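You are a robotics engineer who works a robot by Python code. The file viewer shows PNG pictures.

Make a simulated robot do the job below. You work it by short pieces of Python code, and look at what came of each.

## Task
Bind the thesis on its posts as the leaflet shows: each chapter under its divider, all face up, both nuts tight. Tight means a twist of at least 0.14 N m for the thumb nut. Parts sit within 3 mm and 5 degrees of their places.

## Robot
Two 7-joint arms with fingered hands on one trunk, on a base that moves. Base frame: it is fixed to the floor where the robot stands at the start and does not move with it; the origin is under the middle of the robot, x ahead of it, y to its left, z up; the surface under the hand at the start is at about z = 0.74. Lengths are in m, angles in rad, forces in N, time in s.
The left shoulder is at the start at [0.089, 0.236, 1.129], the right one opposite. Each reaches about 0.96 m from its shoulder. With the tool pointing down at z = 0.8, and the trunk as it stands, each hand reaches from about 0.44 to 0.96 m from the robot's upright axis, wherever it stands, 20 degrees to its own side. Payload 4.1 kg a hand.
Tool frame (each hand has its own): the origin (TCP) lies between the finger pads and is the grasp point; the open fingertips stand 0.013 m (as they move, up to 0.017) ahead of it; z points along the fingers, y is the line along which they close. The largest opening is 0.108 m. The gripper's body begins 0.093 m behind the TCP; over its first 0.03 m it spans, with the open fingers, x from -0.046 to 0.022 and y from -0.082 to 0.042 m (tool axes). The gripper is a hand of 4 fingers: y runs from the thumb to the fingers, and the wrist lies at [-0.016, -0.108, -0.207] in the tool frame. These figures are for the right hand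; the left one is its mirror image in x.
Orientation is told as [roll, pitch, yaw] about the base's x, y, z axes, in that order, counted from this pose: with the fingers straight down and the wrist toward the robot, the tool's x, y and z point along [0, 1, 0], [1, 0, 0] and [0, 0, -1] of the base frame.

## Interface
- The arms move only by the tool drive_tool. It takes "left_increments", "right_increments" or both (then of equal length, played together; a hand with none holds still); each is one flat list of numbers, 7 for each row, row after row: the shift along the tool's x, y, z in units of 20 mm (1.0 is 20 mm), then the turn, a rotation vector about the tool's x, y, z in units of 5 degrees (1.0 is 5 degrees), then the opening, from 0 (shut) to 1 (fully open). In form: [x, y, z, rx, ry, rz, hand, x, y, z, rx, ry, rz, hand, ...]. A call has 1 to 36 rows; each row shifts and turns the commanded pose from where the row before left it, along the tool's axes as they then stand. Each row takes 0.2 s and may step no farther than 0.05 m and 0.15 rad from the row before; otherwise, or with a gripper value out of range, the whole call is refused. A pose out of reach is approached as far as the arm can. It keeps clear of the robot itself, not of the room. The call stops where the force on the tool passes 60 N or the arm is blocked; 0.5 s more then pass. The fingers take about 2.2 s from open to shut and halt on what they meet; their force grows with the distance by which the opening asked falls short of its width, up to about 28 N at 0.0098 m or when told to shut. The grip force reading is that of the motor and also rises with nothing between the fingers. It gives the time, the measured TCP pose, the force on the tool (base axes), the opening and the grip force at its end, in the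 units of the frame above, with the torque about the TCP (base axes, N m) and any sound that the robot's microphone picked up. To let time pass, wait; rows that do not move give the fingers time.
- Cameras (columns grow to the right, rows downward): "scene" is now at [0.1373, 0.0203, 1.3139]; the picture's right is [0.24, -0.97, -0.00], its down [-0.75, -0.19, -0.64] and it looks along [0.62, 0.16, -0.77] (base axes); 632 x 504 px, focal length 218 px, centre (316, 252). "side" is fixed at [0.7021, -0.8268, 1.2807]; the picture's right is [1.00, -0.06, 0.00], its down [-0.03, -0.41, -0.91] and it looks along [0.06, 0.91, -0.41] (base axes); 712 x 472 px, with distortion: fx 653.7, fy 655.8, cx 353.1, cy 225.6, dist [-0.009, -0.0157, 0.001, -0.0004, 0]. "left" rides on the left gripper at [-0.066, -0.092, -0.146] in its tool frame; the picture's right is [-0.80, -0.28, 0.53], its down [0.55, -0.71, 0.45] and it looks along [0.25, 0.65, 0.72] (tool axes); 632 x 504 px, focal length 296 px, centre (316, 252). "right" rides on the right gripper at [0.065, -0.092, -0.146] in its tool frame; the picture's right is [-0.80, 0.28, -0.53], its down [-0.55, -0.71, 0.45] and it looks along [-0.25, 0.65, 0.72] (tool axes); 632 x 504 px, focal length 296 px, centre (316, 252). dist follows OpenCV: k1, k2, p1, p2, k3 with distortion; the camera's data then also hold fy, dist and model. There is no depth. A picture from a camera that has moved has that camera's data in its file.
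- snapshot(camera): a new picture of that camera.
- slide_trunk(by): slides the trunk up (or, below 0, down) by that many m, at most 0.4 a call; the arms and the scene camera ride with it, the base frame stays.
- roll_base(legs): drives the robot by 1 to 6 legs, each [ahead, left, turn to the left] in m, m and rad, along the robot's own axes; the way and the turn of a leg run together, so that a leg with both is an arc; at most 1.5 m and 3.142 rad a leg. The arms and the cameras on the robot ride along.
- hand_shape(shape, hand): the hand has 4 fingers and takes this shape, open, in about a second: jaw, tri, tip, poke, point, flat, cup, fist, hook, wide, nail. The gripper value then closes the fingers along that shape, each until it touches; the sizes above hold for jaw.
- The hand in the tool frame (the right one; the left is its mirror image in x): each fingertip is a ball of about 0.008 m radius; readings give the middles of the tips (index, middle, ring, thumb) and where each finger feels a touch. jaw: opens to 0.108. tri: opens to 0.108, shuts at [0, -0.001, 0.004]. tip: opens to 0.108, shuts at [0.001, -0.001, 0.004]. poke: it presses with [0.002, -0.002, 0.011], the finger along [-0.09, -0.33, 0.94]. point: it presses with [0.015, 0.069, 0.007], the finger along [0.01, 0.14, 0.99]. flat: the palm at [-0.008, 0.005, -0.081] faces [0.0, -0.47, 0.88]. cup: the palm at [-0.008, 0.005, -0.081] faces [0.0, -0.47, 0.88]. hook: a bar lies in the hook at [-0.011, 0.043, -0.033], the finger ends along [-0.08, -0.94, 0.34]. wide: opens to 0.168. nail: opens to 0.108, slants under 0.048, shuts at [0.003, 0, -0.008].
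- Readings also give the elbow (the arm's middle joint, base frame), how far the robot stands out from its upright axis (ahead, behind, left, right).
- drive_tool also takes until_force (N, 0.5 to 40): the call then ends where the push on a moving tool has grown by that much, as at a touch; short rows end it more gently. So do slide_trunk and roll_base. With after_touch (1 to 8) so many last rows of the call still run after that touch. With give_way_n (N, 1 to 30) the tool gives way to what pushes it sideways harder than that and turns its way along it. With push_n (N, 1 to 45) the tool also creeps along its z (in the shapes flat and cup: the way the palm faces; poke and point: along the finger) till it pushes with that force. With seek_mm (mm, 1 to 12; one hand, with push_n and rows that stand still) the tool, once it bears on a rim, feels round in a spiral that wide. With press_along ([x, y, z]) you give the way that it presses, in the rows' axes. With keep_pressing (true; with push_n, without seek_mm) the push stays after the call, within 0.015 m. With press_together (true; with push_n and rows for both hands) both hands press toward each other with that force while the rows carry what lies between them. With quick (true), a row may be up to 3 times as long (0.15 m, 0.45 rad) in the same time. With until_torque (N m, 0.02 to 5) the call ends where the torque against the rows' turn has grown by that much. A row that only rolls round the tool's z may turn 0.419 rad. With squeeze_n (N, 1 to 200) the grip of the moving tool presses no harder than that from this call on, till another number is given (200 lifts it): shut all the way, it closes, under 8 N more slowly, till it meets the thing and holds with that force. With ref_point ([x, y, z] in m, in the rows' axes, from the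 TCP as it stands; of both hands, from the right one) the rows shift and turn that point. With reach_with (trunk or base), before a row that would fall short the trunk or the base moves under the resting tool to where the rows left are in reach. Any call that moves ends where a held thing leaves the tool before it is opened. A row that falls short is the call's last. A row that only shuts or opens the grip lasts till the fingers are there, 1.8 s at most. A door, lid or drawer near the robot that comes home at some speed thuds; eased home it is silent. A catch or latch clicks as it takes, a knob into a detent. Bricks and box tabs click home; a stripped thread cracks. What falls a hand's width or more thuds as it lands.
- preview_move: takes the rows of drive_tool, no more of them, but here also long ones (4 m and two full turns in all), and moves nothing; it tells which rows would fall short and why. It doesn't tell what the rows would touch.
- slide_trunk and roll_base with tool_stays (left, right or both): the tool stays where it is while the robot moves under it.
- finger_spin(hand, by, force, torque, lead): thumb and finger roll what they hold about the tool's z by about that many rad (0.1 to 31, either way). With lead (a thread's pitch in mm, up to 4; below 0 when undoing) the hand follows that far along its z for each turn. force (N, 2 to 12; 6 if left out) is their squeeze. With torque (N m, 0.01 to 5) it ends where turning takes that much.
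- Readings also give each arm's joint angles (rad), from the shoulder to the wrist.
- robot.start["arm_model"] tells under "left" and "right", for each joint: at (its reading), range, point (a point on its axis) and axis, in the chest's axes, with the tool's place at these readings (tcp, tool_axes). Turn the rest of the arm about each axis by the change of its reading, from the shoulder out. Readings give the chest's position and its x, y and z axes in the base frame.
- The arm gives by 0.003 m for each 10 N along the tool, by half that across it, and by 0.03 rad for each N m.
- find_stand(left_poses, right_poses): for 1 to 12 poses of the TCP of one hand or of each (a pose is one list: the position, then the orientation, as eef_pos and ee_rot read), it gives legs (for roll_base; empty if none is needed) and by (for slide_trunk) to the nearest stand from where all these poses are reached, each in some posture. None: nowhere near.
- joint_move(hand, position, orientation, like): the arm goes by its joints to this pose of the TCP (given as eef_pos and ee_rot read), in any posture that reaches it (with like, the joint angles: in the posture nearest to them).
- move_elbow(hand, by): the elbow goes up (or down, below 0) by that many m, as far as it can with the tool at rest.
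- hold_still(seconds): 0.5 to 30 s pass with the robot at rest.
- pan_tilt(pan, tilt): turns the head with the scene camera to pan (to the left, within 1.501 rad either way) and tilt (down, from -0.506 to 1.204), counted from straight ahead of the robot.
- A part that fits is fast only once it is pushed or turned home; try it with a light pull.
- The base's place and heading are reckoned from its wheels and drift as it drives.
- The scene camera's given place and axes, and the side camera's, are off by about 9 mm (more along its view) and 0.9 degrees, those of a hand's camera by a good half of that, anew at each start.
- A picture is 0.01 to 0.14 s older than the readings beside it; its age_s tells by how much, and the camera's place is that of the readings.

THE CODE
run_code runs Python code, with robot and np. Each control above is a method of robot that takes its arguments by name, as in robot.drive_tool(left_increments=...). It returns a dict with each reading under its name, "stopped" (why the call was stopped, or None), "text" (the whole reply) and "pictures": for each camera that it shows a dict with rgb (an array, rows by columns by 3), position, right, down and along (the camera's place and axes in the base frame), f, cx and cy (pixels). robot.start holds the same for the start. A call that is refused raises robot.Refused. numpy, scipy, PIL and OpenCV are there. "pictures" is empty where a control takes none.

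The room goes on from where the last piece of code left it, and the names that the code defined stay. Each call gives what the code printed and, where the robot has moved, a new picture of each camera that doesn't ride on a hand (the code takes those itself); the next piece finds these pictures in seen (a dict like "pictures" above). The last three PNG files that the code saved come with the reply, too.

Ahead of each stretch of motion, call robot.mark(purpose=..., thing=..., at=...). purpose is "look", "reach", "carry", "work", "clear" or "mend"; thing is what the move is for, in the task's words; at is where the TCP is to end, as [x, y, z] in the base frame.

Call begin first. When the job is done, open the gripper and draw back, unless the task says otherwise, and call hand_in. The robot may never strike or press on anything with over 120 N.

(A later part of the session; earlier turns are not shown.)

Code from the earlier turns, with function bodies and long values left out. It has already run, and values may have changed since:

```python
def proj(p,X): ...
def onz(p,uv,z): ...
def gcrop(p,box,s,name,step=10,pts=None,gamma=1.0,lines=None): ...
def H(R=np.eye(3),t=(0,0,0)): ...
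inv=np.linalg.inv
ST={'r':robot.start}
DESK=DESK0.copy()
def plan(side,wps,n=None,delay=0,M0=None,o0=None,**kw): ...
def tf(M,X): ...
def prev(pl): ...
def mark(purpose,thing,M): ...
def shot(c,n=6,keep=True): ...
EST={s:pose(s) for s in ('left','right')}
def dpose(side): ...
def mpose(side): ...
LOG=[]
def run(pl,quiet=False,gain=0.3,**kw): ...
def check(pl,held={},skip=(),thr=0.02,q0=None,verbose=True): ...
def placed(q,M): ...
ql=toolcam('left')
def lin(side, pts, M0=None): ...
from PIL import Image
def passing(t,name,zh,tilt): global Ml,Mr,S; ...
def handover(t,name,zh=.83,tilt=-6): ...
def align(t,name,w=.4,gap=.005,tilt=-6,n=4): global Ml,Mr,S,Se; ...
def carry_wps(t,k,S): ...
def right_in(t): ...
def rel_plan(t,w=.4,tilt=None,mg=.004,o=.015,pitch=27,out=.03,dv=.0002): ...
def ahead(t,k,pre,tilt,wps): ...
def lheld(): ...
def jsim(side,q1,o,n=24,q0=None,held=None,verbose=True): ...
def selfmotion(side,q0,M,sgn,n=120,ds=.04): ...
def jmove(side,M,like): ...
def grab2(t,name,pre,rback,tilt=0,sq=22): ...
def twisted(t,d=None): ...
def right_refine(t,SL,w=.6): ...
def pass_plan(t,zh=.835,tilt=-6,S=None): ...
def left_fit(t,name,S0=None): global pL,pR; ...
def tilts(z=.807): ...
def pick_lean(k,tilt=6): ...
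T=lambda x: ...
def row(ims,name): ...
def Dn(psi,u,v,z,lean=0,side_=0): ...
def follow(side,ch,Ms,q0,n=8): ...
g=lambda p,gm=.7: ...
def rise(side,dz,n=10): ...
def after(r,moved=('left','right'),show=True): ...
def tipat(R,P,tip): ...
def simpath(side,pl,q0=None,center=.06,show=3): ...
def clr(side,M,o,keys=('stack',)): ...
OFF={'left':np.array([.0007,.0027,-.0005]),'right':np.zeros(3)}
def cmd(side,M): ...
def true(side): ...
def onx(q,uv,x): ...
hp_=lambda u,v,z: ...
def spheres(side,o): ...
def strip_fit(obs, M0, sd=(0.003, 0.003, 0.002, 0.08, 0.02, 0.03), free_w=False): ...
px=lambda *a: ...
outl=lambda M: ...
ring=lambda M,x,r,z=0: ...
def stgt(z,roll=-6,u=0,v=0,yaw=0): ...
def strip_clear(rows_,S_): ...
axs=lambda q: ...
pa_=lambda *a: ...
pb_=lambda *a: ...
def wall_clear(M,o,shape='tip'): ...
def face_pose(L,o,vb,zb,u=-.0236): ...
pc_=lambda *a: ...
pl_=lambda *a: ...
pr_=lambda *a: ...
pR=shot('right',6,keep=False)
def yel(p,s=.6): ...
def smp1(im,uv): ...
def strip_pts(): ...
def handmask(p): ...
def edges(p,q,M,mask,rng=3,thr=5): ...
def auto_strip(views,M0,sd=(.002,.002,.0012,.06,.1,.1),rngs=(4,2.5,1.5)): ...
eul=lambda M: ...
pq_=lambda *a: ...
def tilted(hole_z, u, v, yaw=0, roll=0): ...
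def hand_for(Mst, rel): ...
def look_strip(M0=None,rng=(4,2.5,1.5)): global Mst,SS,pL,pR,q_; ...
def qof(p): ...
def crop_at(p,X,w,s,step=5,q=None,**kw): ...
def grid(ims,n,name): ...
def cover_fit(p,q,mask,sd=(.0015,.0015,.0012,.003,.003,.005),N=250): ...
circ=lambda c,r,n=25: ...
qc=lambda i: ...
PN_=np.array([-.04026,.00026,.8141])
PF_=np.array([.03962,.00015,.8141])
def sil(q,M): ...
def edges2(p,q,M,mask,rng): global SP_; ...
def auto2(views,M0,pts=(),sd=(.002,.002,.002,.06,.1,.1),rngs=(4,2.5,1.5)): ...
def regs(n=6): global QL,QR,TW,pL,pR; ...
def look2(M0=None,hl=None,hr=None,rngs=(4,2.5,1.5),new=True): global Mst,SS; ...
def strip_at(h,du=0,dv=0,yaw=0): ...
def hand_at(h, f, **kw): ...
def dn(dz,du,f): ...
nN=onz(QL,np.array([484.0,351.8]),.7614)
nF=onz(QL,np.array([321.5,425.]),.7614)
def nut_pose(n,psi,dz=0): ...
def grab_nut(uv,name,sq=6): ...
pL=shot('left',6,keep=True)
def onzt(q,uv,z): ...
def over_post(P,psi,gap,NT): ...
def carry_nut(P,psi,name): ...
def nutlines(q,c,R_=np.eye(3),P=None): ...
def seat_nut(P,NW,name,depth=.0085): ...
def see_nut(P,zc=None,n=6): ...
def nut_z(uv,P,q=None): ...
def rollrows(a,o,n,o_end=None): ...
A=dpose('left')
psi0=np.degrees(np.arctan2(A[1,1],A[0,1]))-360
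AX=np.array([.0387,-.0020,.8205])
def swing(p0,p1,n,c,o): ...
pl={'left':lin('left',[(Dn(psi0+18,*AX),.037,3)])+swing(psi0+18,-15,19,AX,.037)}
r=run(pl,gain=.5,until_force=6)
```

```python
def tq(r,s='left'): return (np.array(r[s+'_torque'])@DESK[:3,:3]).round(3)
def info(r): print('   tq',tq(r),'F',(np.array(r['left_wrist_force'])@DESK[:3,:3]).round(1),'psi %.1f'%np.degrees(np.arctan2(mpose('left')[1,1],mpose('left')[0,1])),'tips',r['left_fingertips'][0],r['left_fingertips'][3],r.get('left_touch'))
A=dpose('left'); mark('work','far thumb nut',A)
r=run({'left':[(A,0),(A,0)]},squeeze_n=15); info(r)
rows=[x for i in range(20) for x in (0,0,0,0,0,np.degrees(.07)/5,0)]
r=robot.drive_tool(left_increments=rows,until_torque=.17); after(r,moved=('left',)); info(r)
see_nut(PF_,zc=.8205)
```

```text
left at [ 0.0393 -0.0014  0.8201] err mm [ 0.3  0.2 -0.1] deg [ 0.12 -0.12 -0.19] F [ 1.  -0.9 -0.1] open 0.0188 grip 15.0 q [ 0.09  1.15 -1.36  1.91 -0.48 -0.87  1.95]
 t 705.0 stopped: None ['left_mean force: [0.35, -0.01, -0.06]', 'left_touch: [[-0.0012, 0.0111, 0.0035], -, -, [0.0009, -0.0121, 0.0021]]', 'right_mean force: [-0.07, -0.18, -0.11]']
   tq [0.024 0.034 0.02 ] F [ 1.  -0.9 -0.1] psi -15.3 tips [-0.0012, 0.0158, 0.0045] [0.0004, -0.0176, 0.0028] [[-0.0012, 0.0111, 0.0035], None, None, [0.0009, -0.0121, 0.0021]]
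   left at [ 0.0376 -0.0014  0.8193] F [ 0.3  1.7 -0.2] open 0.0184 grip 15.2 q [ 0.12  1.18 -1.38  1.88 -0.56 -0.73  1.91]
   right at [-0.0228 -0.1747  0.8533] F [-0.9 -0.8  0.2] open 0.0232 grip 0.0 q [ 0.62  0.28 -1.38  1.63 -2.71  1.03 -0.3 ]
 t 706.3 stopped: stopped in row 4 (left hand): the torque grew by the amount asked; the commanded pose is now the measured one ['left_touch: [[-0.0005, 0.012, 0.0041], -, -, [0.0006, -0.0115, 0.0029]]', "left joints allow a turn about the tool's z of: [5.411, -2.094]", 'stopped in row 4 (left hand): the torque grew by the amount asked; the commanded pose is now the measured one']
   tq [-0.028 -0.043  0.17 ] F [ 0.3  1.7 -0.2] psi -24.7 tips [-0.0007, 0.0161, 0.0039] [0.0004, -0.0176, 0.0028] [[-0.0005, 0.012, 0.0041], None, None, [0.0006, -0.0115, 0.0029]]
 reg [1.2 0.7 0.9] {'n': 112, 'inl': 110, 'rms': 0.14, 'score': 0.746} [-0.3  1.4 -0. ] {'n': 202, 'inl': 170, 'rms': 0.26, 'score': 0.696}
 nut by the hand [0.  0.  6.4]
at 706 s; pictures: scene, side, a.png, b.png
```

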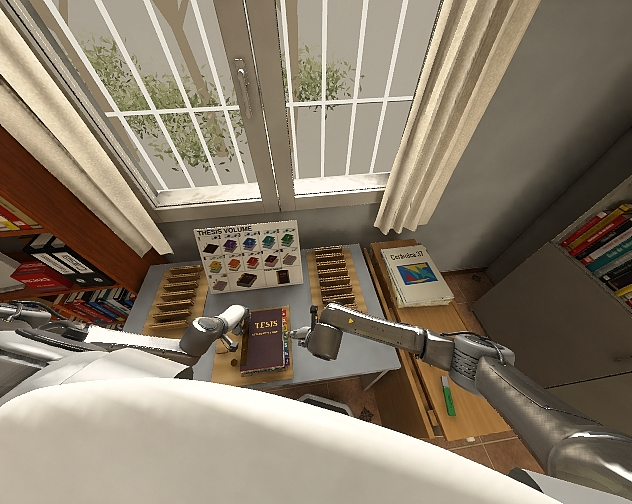

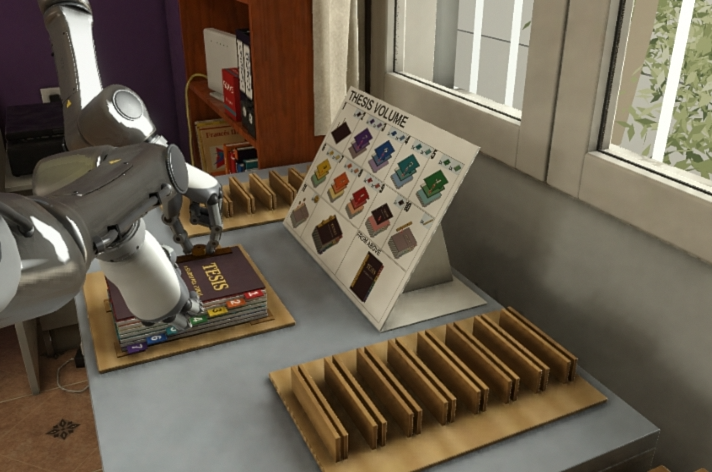

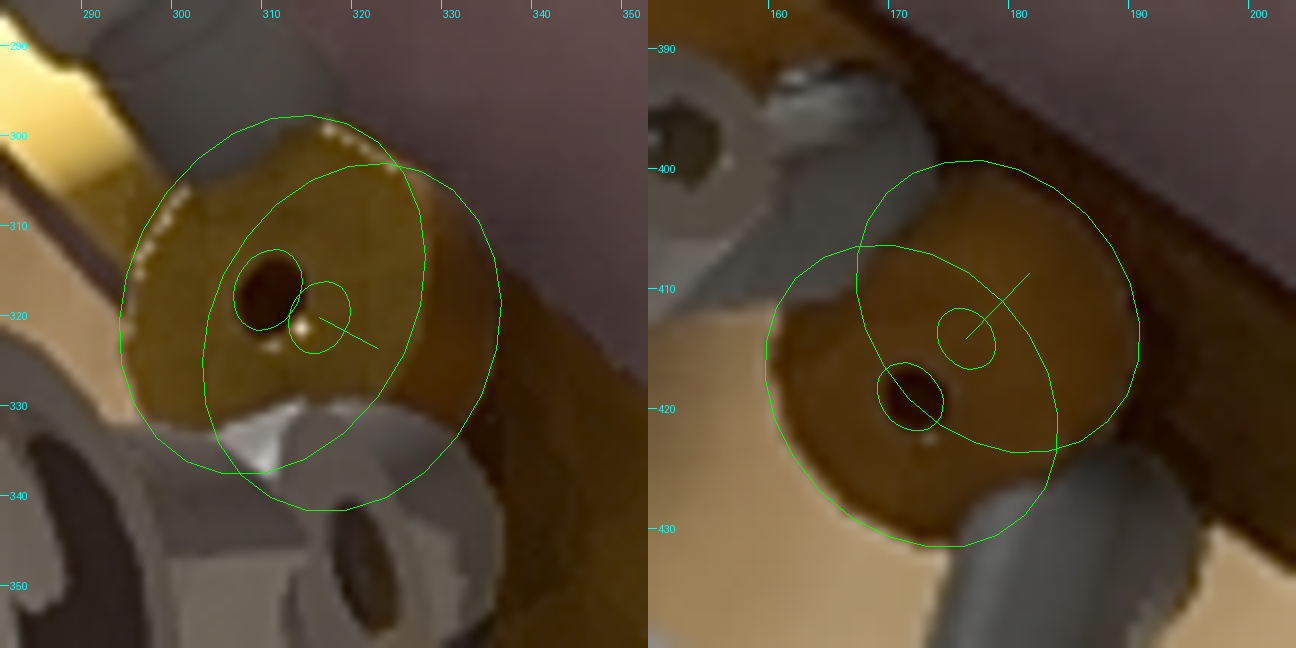

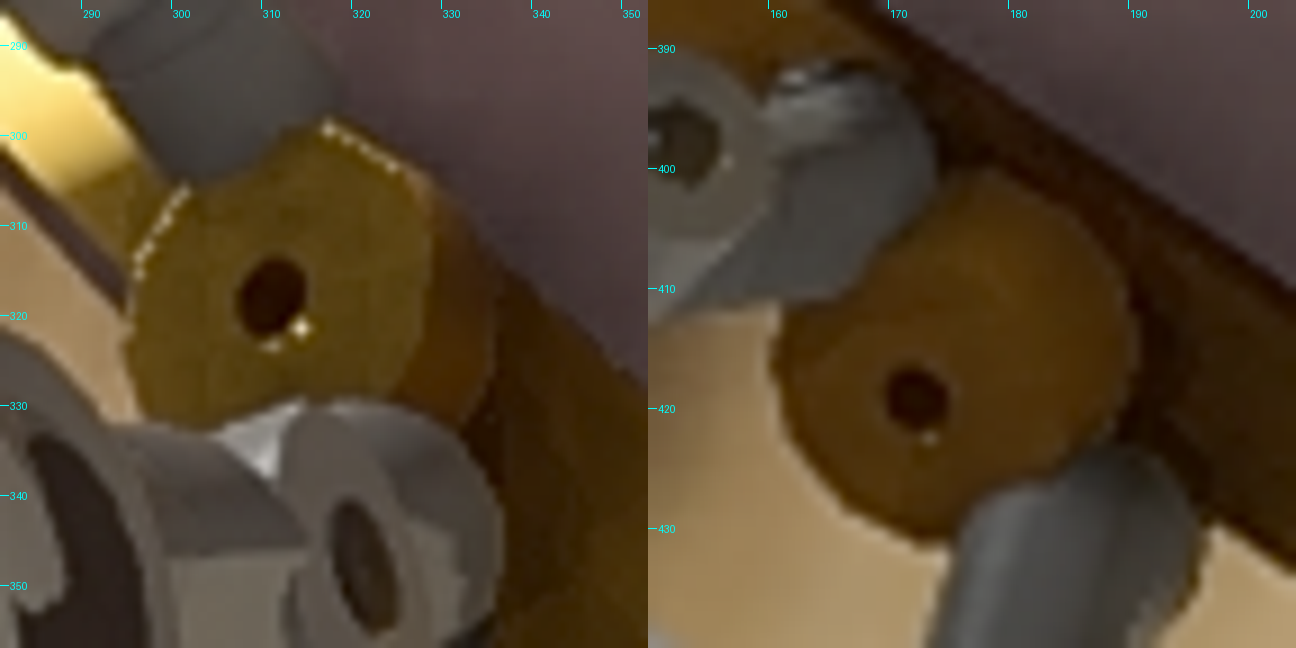

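```python
s=robot.snapshot(camera='left'); print([k for k in s.keys()]); print(s['text'][:600])
```

```text
['stopped', 'text', 'taken', 'pictures']
taken
at 706 s; pictures: none, as the robot has not moved
```

```python
rows=[x for i in range(10) for x in (0,0,0,0,0,np.degrees(.025)/5,0)]
r=robot.drive_tool(left_increments=rows,until_torque=.05); after(r,moved=('left',)); info(r)
see_nut(PF_,zc=.8205)
```

```text
left at [ 0.0374 -0.0009  0.8194] F [-0.3 -0.7 -0.3] open 0.0179 grip 15.3 q [ 0.12  1.19 -1.38  1.87 -0.58 -0.69  1.9 ]
   right at [-0.0228 -0.1749  0.8533] F [-0.4  0.1  0.5] open 0.0232 grip 0.1 q [ 0.62  0.28 -1.38  1.63 -2.71  1.03 -0.3 ]
 t 707.4 stopped: stopped in row 3 (left hand): the torque grew by the amount asked; the commanded pose is now the measured one ['left_touch: [[-0.0007, 0.0118, 0.0039], -, -, [0.0009, -0.0124, 0.0035]]', "left joints allow a turn about the tool's z of: [5.411, -2.094]", 'stopped in row 3 (left hand): the torque grew by the amount asked; the commanded pose is now the measured one']
   tq [-0.013 -0.059  0.21 ] F [-0.3 -0.7 -0.3] psi -26.8 tips [-0.0001, 0.0168, 0.004] [0.0004, -0.0176, 0.0028] [[-0.0007, 0.0118, 0.0039], None, None, [0.0009, -0.0124, 0.0035]]
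 reg [1.4 0.7 0.8] {'n': 114, 'inl': 112, 'rms': 0.17, 'score': 0.74} [-0.1  1.6  0.2] {'n': 201, 'inl': 176, 'rms': 0.37, 'score': 0.684}
 nut by the hand [0.  0.  6.4]
at 707 s; pictures: scene, side, a.png, b.png
```

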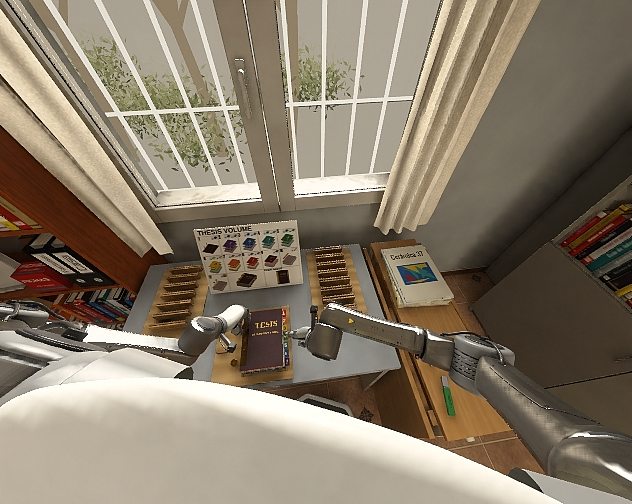

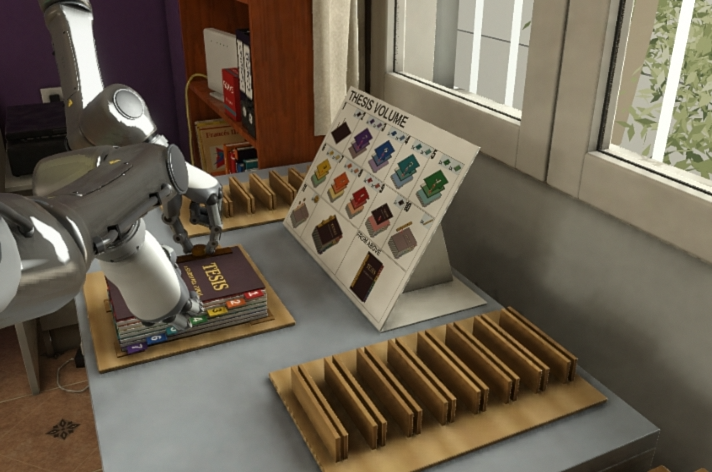

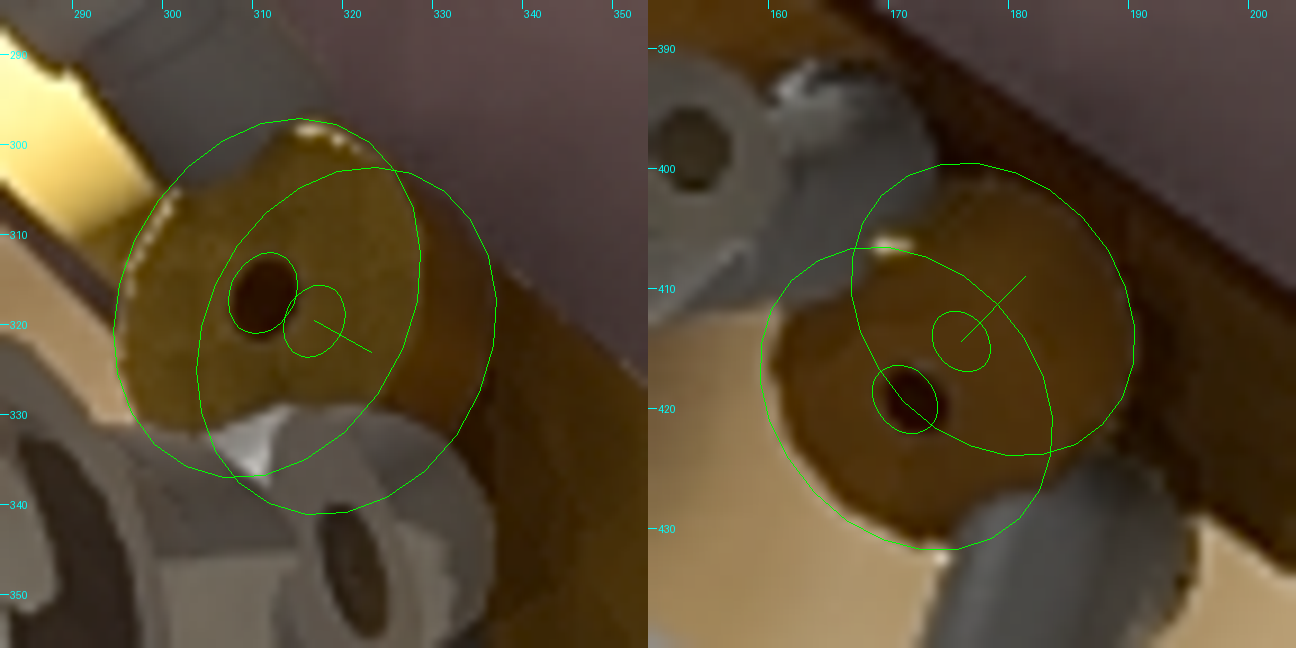

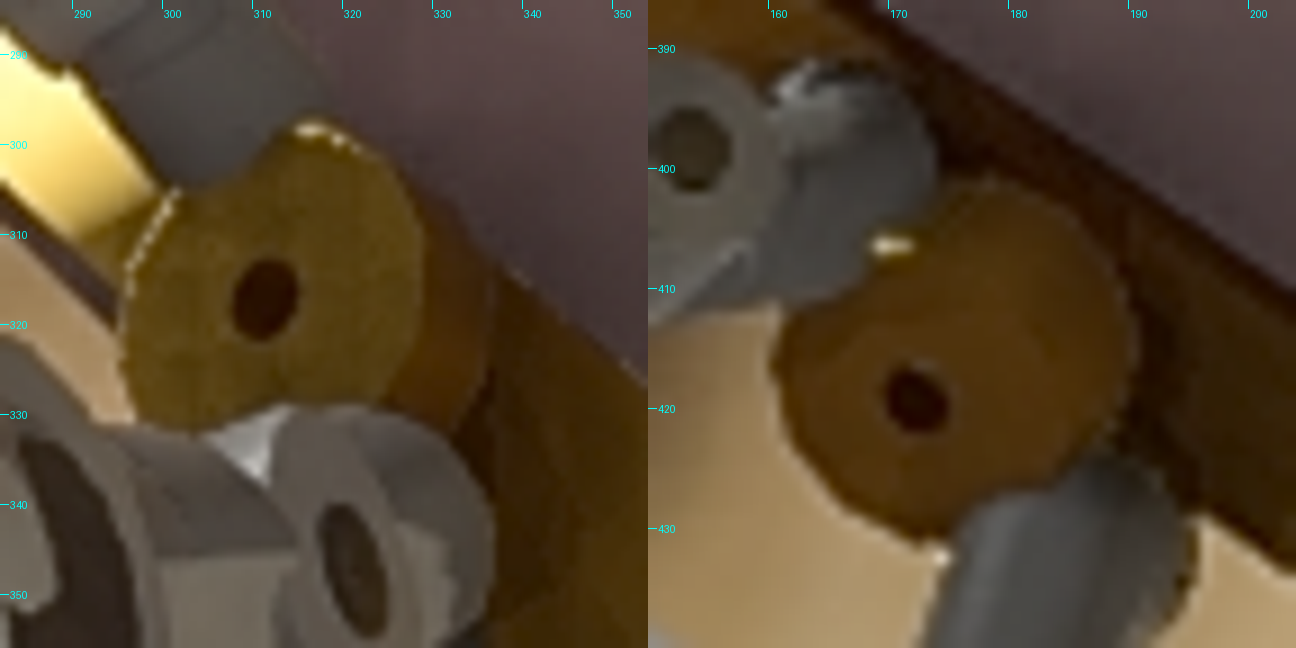

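```python
A=dpose('left'); G=cmd('left',nut_pose(nN,2,.018)); print(nN,G[:3,3])
U=Dn(-24,.0375,.001,.838); V=Dn(-6,-.040,.046,.838); W_=H(t=(0,.002,.02))@G
pl={'left':[(A,.036)]+plan('left',[(U,.036,2),(V,.036),(W_,.036),(G,.036,3)],step=.025,o0=.036)}
check(pl,thr=.03); prev(pl)
print(np.array([M[:3,3] for M,o in pl['left']]).round(3).tolist())
```

```text
[-0.0638  0.0477  0.7614] [-0.0643  0.0475  0.7785]
 rows 13 near: {'left desk': (24, 12), 'left board': (18, 12), 'left stack': (2, 0), 'left post-1': (30, 4), 'left post1': (12, 3)} [('left', 'margin 0.50 err 0.0000')]
 preview: ['every row is in reach']
[[0.037, -0.001, 0.819], [0.037, -0.001, 0.822], [0.036, 0.001, 0.831], [0.027, 0.007, 0.837], [0.008, 0.018, 0.838], [-0.013, 0.03, 0.838], [-0.033, 0.041, 0.836], [-0.049, 0.047, 0.823], [-0.06, 0.049, 0.805], [-0.064, 0.049, 0.793], [-0.064, 0.048, 0.785], [-0.064, 0.048, 0.779], [-0.064, 0.047, 0.779]]
at 707 s; pictures: scene, side
```

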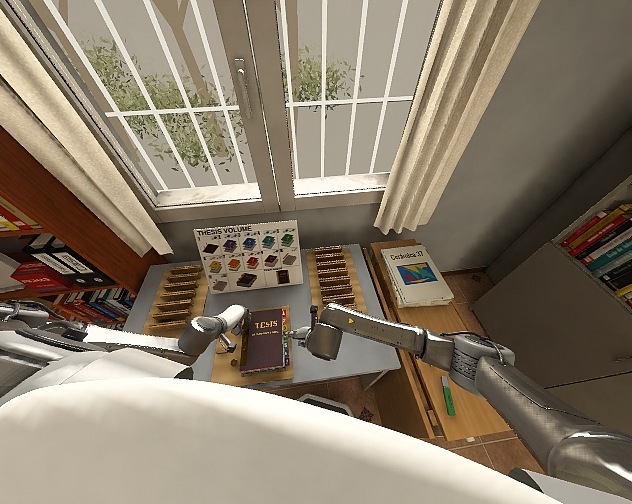

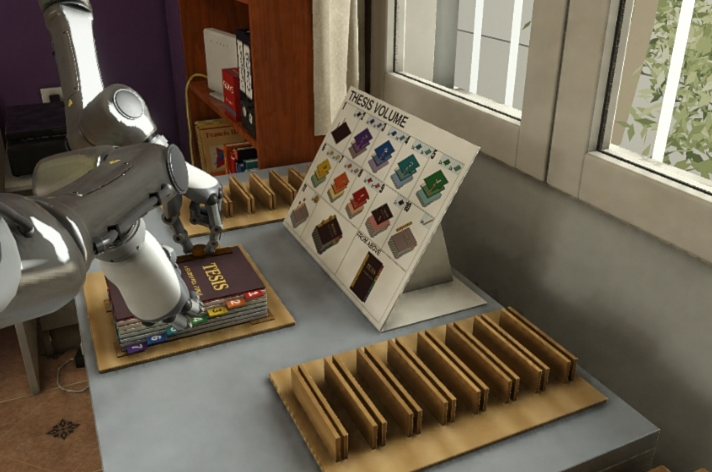

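```python
U=Dn(-24,.0375,.001,.843); V=Dn(-6,-.040,.048,.840)
pl={'left':[(A,.036)]+plan('left',[(U,.036,2),(V,.036),(W_,.036),(G,.036,3)],step=.025,o0=.036)}
check(pl,thr=.03)
mark('reach','near thumb nut',G); r=run(pl,gain=.6)
pL=shot('left',6,keep=False); q_=placed(ql,true('left'))
row([crop_at(pL,nN,40,8,10,q=q_,lines=nutlines(q_,nN))],'a.png')
Image.fromarray(g(pL)['rgb'] if isinstance(g(pL),dict) else g(pL)).resize((1264,1008),Image.LANCZOS).save('b.png'); print(proj(q_,np.array([nN])))
```

```text
rows 14 near: {'left desk': (24, 13), 'left board': (18, 13), 'left stack': (2, 0), 'left post1': (13, 0)} [('left', 'margin 0.49 err 0.0000')]
   left at [-0.0628  0.0491  0.7791] err mm [1.5 1.6 0.6] deg [ 0.01 -0.29 -0.47] F [ 0.2  0.3 -0.1] open 0.0353 grip 0.0 q [-0.15  1.06 -1.34  1.86 -0.66 -1.08  2.22]
 t 711.5 stopped: None []
[[328.27   325.7134]]
at 711 s; pictures: scene, side, a.png, b.png
```

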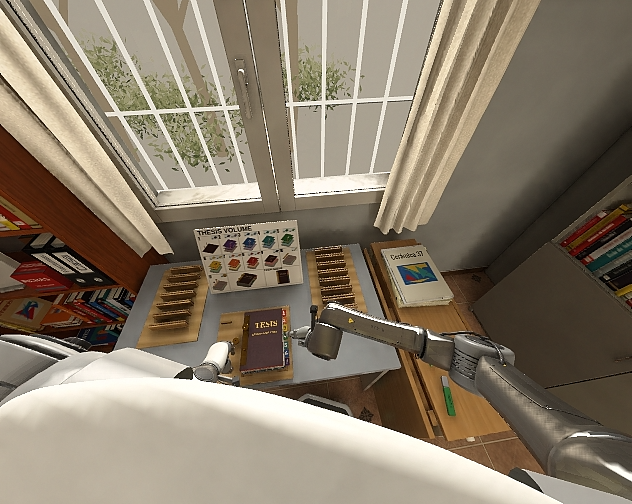

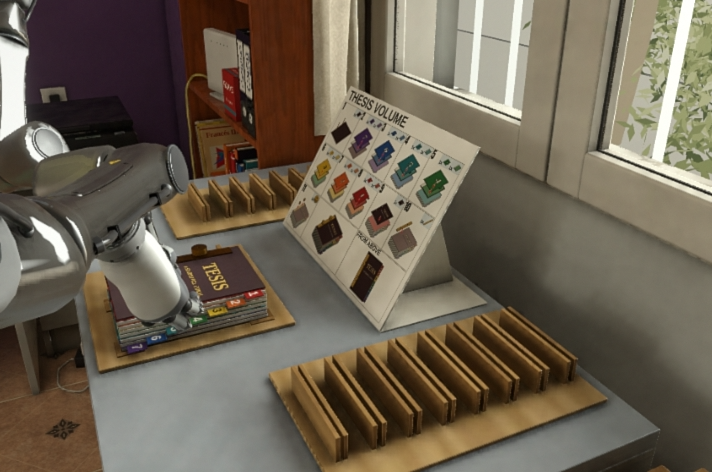

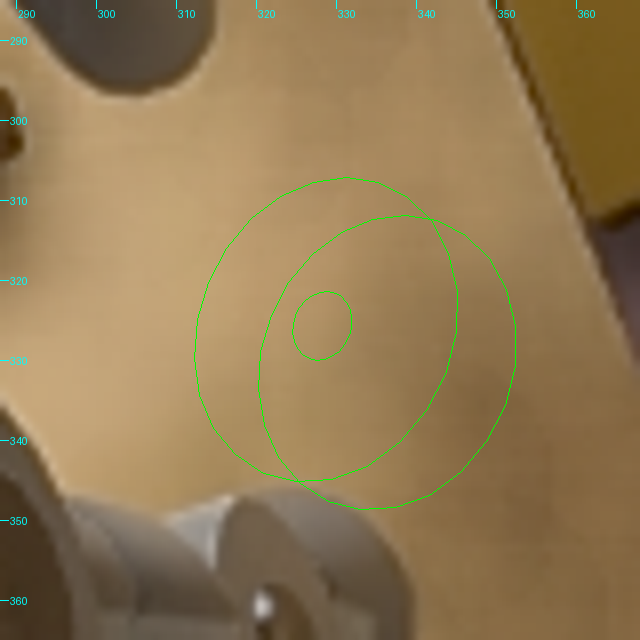

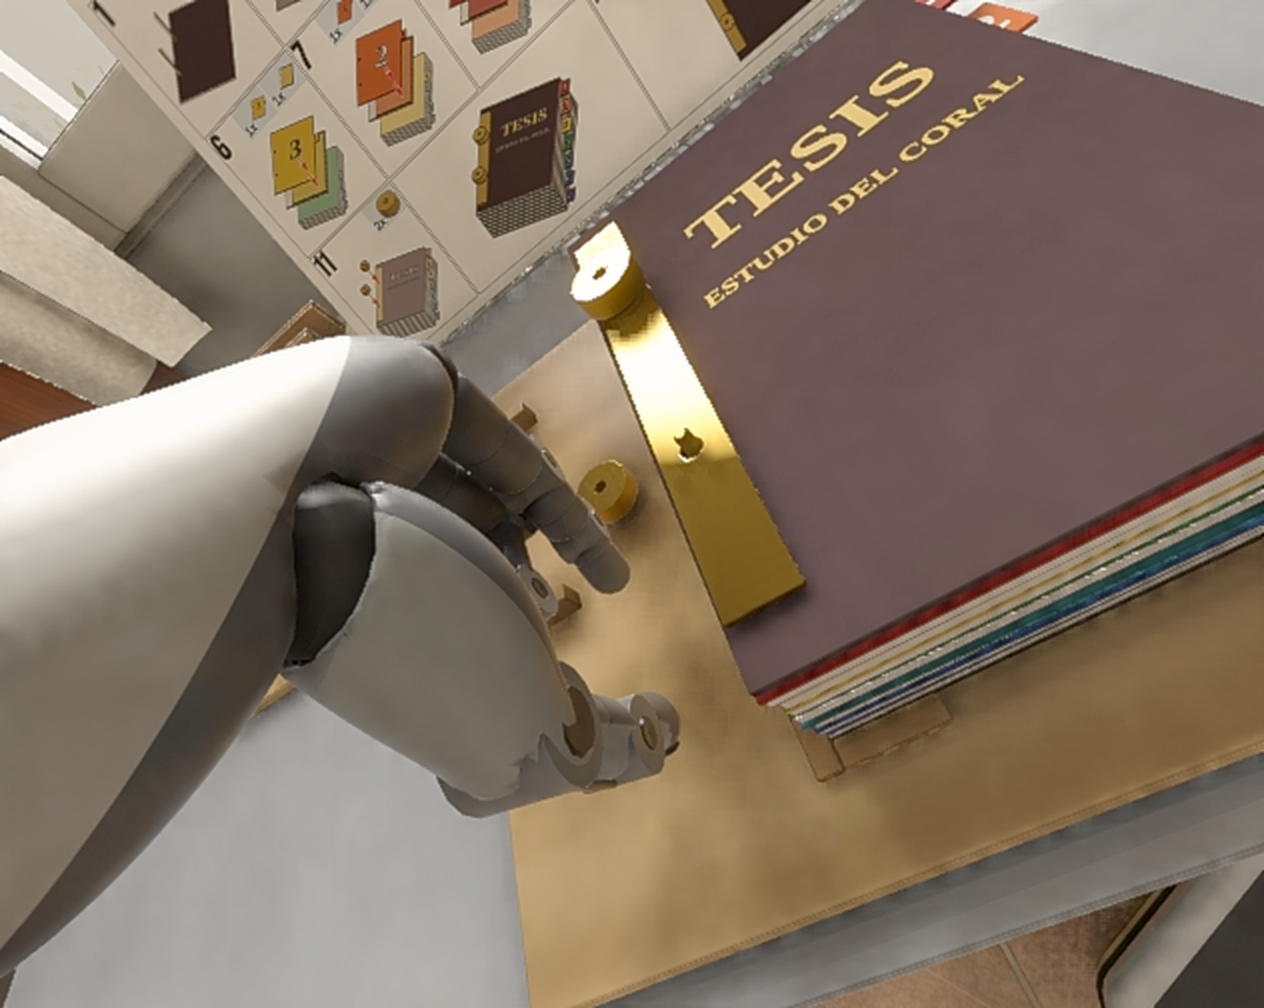

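```python
gcrop(g(pL),(275,220,330,275),12,'a.png',5)
n2=onz(q_,np.array([300.8,243.3]),.7614); print(n2, [ (k,globals()[k]) for k in ('nF','nN') if k in globals()])
```

```text
[0.0121 0.0485 0.7614] [('nF', array([0.0625, 0.0452, 0.7614])), ('nN', array([-0.0638,  0.0477,  0.7614]))]
at 711 s; pictures: a.png
```

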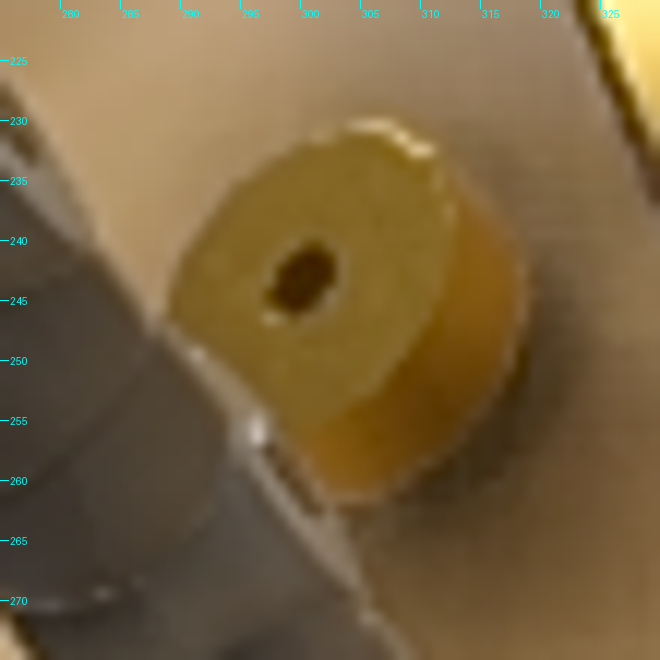

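```python
ps=shot('scene',4,keep=False)
print(proj(qof(ps),np.array([nN,n2,nF,PF_,PN_,(-.021,.098,.755),(.094,.098,.755)])).round(1))
ims=[]
for (pl_,kw_,r_) in LOG[-8:]:
    print(r_['time_s'],list(r_['pictures'].keys()))
def cr(rgb): return Image.fromarray(np.asarray(rgb).astype(np.uint8)).crop((195,295,305,395)).resize((660,600),Image.LANCZOS)
out=Image.new('RGB',(1320,600)); out.paste(cr(ps['rgb']),(660,0))
for (pl_,kw_,r_) in LOG[::-1]:
    if 'scene' in r_['pictures'] and r_['time_s']<709: print('old',r_['time_s']); out.paste(cr(r_['pictures']['scene']['rgb']),(0,0)); break
out.save('a.png')
```

```text
[[269.7 467.2]
 [211.3 429.2]
 [175.2 402.4]
 [175.6 415.7]
 [249.5 465.2]
 [221.5 472.2]
 [141.3 417.7]]
588.2 []
591.3 []
593.4 []
594.4 []
597.5 []
703.5 []
705.0 []
711.5 []
at 711 s; pictures: a.png
```

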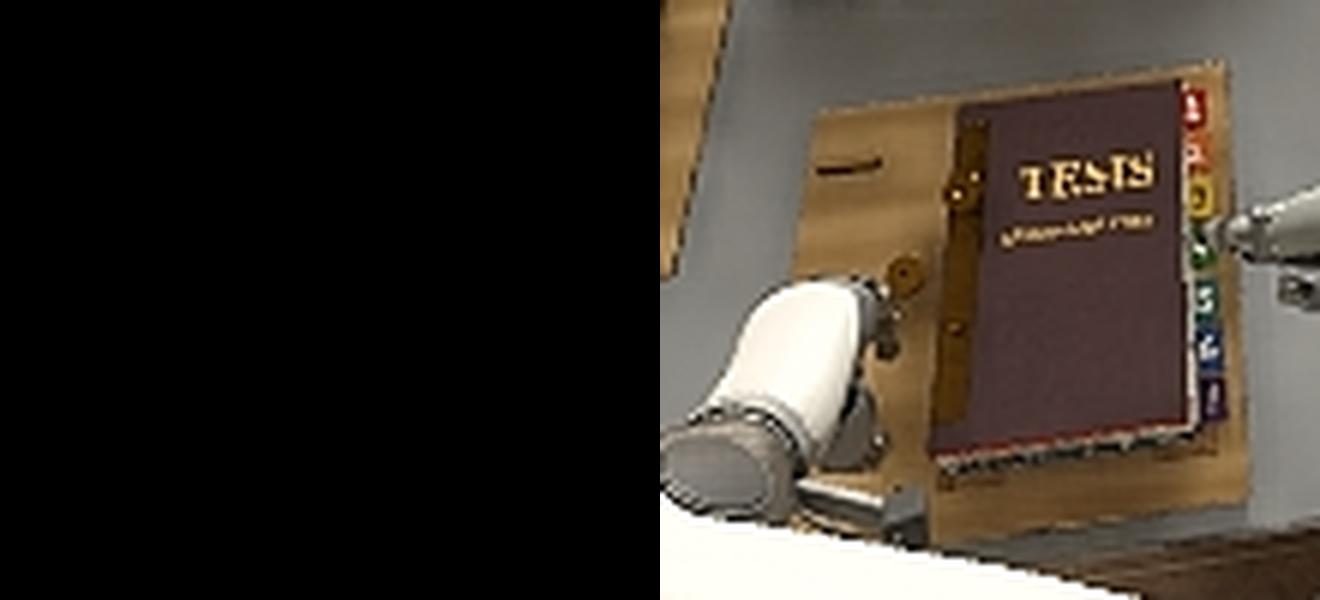

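```python
n2=onz(q_,np.array([300.3,243.2]),.7614); print(n2)
A=dpose('left'); G=cmd('left',nut_pose(n2,2,.018))
pl={'left':plan('left',[(H(t=(.012,0,.012))@A,.036),(H(t=(-.008,0,.012))@G,.036),(G,.036,3)],step=.02)}
check(pl,thr=.03)
mark('mend','near thumb nut',G); r=run(pl,gain=.6)
pL=shot('left',6,keep=False); q_=placed(ql,true('left'))
row([crop_at(pL,n2,40,8,5,q=q_,lines=nutlines(q_,n2))],'a.png')
Image.fromarray(g(pL)['rgb'] if isinstance(g(pL),dict) else g(pL)).resize((1264,1008),Image.LANCZOS).save('b.png'); print(proj(q_,np.array([n2])))
```

```text
[0.0125 0.0489 0.7614]
 rows 8 near: {'left desk': (24, 7), 'left board': (18, 7), 'left stack': (24, 7)} [('left', 'margin 0.63 err 0.0000')]
   left at [0.0134 0.0491 0.7787] err mm [1.4 0.4 0.2] deg [-0.06  0.11  0.1 ] F [ 0.1 -0.1 -0.9] open 0.0353 grip 0.1 q [-0.04  1.08 -1.29  1.81 -0.51 -0.98  2.16]
 t 713.3 stopped: None []
[[327.1087 326.0169]]
at 713 s; pictures: scene, side, a.png, b.png
```

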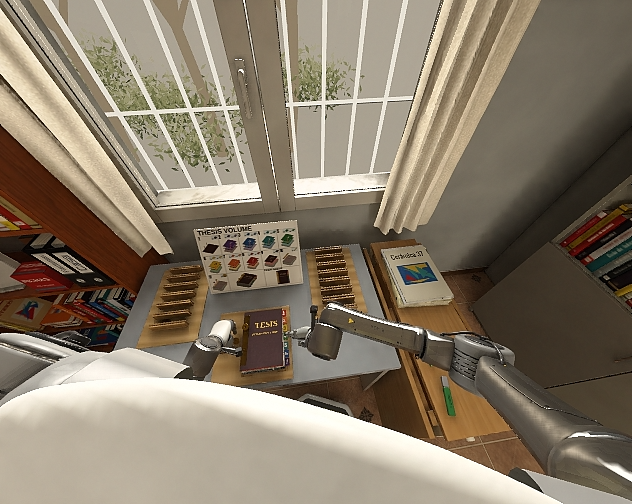

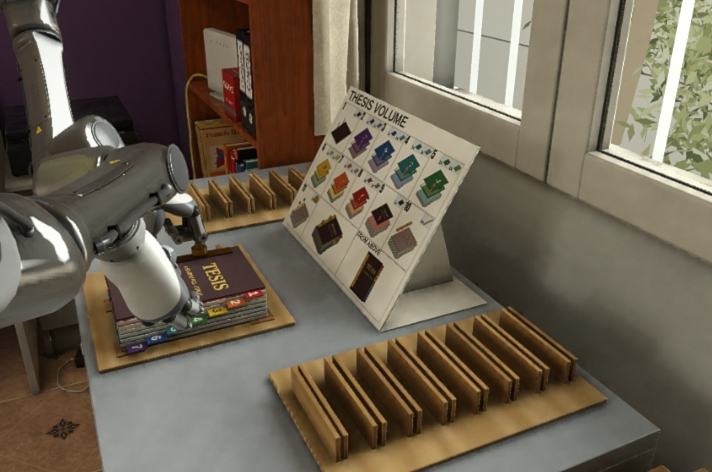

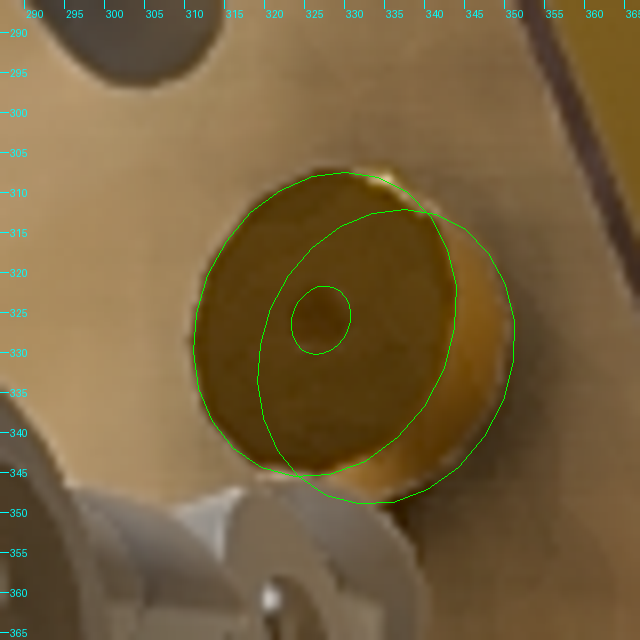

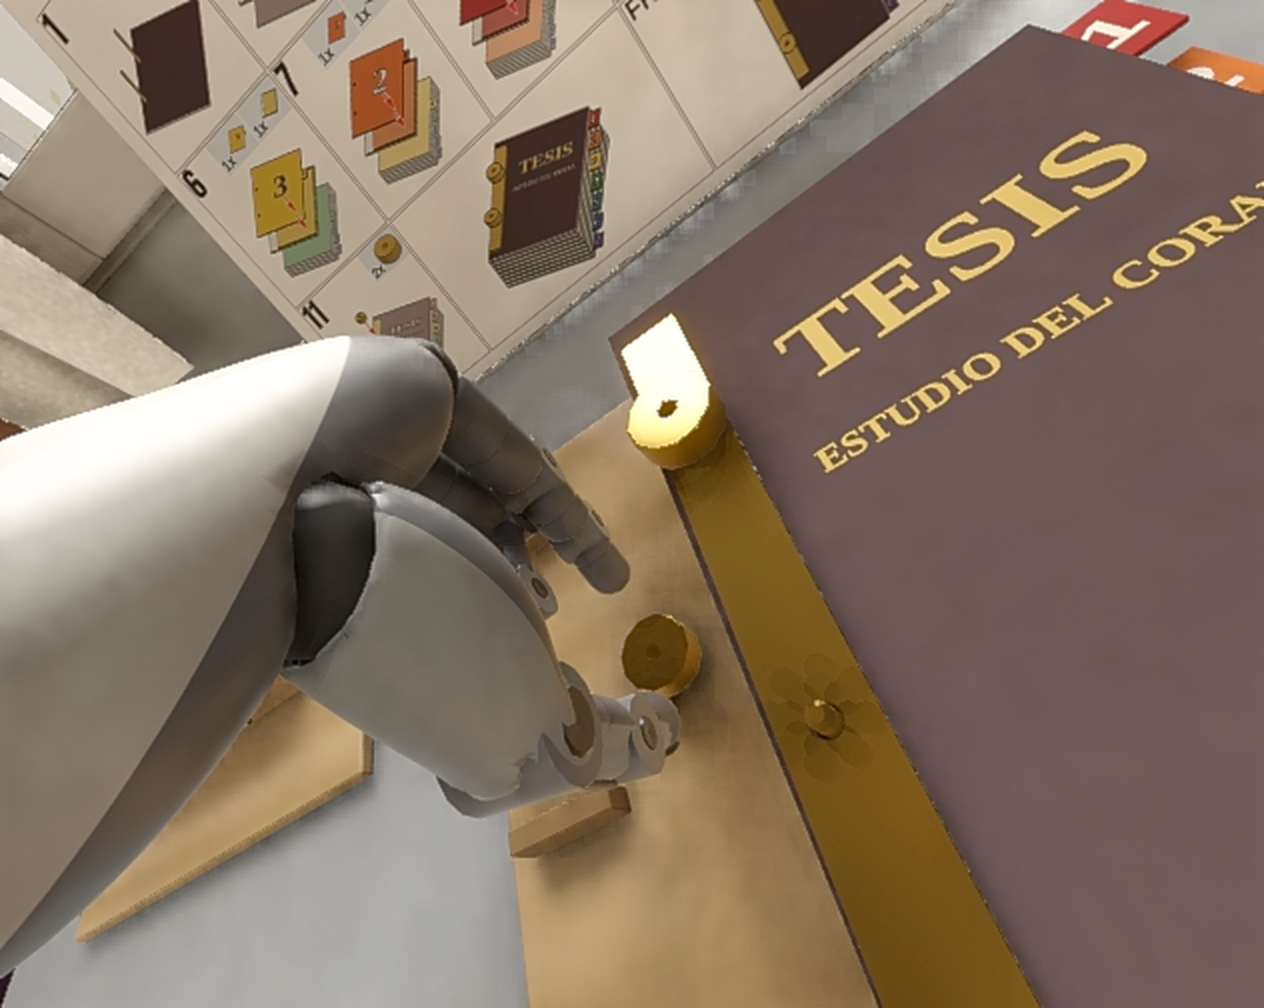

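```python
grab_nut((327.0,325.7),'near thumb nut')
info(ST['r'])
pL=shot('left',6,keep=False); q_=placed(ql,true('left'))
gcrop(g(pL),(276,282,348,354),10,'a.png',5); print(true('left')[:3,3])
```

```text
nut [0.0127 0.0489 0.7614] move [-0.0005 -0.0008 -0.0178]
   left at [0.0121 0.0486 0.7609] err mm [-0.2  0.4  0.1] deg [-0.02 -0.07  0.04] F [0.4 0.7 0.8] open 0.0206 grip 6.0 q [-0.04  1.04 -1.29  1.74 -0.53 -0.96  2.17]
 t 716.3 stopped: None ['left_mean force: [0.71, 0.45, 1.55]', 'left_touch: [[-0.0005, 0.0121, 0.0063], -, -, [0.0008, -0.0117, 0.003]]', 'right_mean force: [0.25, 0.16, 0.27]']
[[-0.0001  0.0154  0.0038]
 [ 0.0084 -0.0031 -0.058 ]
 [ 0.0269 -0.0075 -0.0669]
 [ 0.0008 -0.0189  0.0031]]
   tq [-0.016 -0.069  0.03 ] F [0.4 0.7 0.8] psi 2.1 tips [-0.0001, 0.0154, 0.0038] [0.0008, -0.0189, 0.0031] [[-0.0005, 0.0121, 0.0063], None, None, [0.0008, -0.0117, 0.003]]
[0.0132 0.0489 0.7614]
at 716 s; pictures: scene, side, a.png
```

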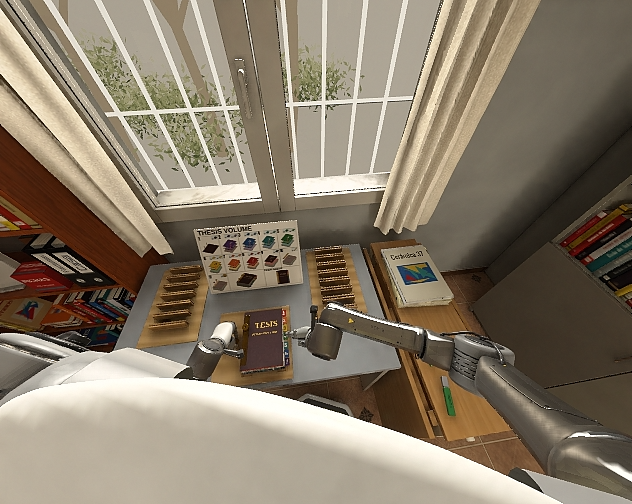

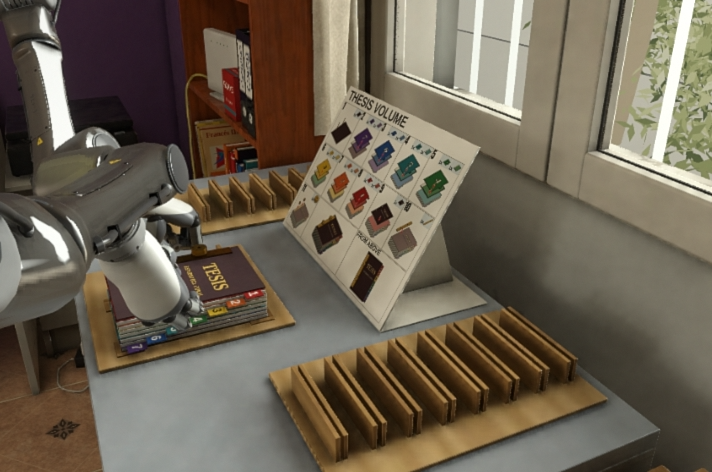

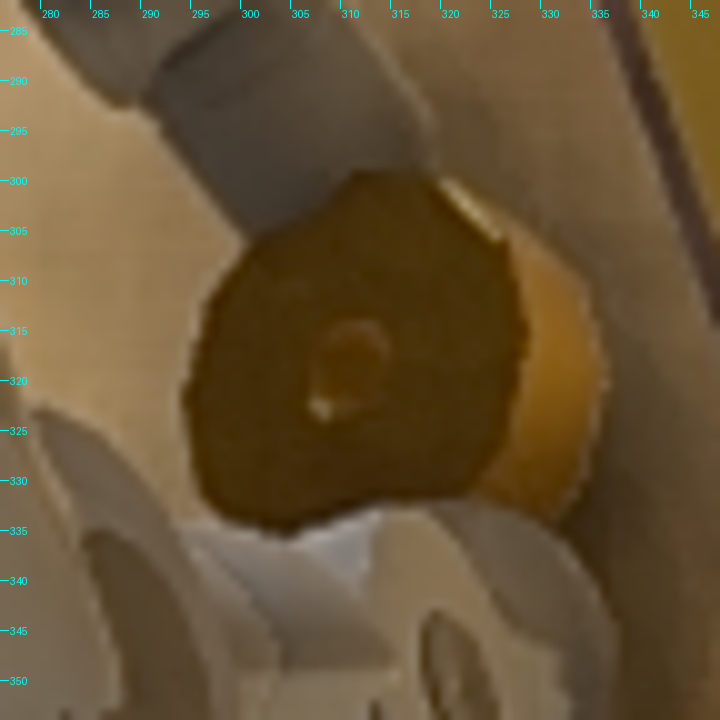

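```python
NT=onzt(ql,np.array([311.0,318.7]),true('left')[2,3]-.7614); print('NT',NT)
OFF0=OFF['left'].copy(); OFF['left']=OFF0+np.array([0,.0018,0])
EST['left']=EST['left']
carry_nut(PN_,-15,'near thumb nut')
OFF['left']=OFF0
see_nut(PN_)
```

```text
NT [ 0.0002 -0.0014 -0.    ]
 rows 9 near: {'left desk': (10, 0), 'left board': (3, 0), 'left stack': (16, 8), 'left post-1': (5, 8)} [('left', 'margin 0.46 err 0.0000')]
[[0.012, 0.051, 0.75], [0.012, 0.052, 0.763], [0.012, 0.052, 0.787], [0.009, 0.05, 0.812], [-0.004, 0.037, 0.822], [-0.023, 0.019, 0.825], [-0.037, 0.005, 0.824], [-0.04, 0.001, 0.82], [-0.04, 0.0, 0.819]]
 preview: ['every row is in reach']
   left at [-0.0395 -0.0037  0.8323] err mm [ 0.4 -1.1 -0.5] deg [-0.01 -0.06 -0.14] F [-0.4 -0.8 -1. ] open 0.0209 grip 5.6 q [-0.03  1.14 -1.39  2.03 -0.62 -1.01  1.96]
 t 718.6 stopped: None ['left_touch: [[0.0002, 0.0111, 0.0036], -, -, [0.0001, -0.0128, 0.0027]]']
 reg [-0.1  0.7 -0.2] {'n': 175, 'inl': 170, 'rms': 0.18, 'score': 0.735} [-0.4  1.5 -0.2] {'n': 203, 'inl': 177, 'rms': 0.29, 'score': 0.701}
 nut by the hand [ 0.1 -1.8 18.7]
at 719 s; pictures: scene, side, a.png, b.png
```

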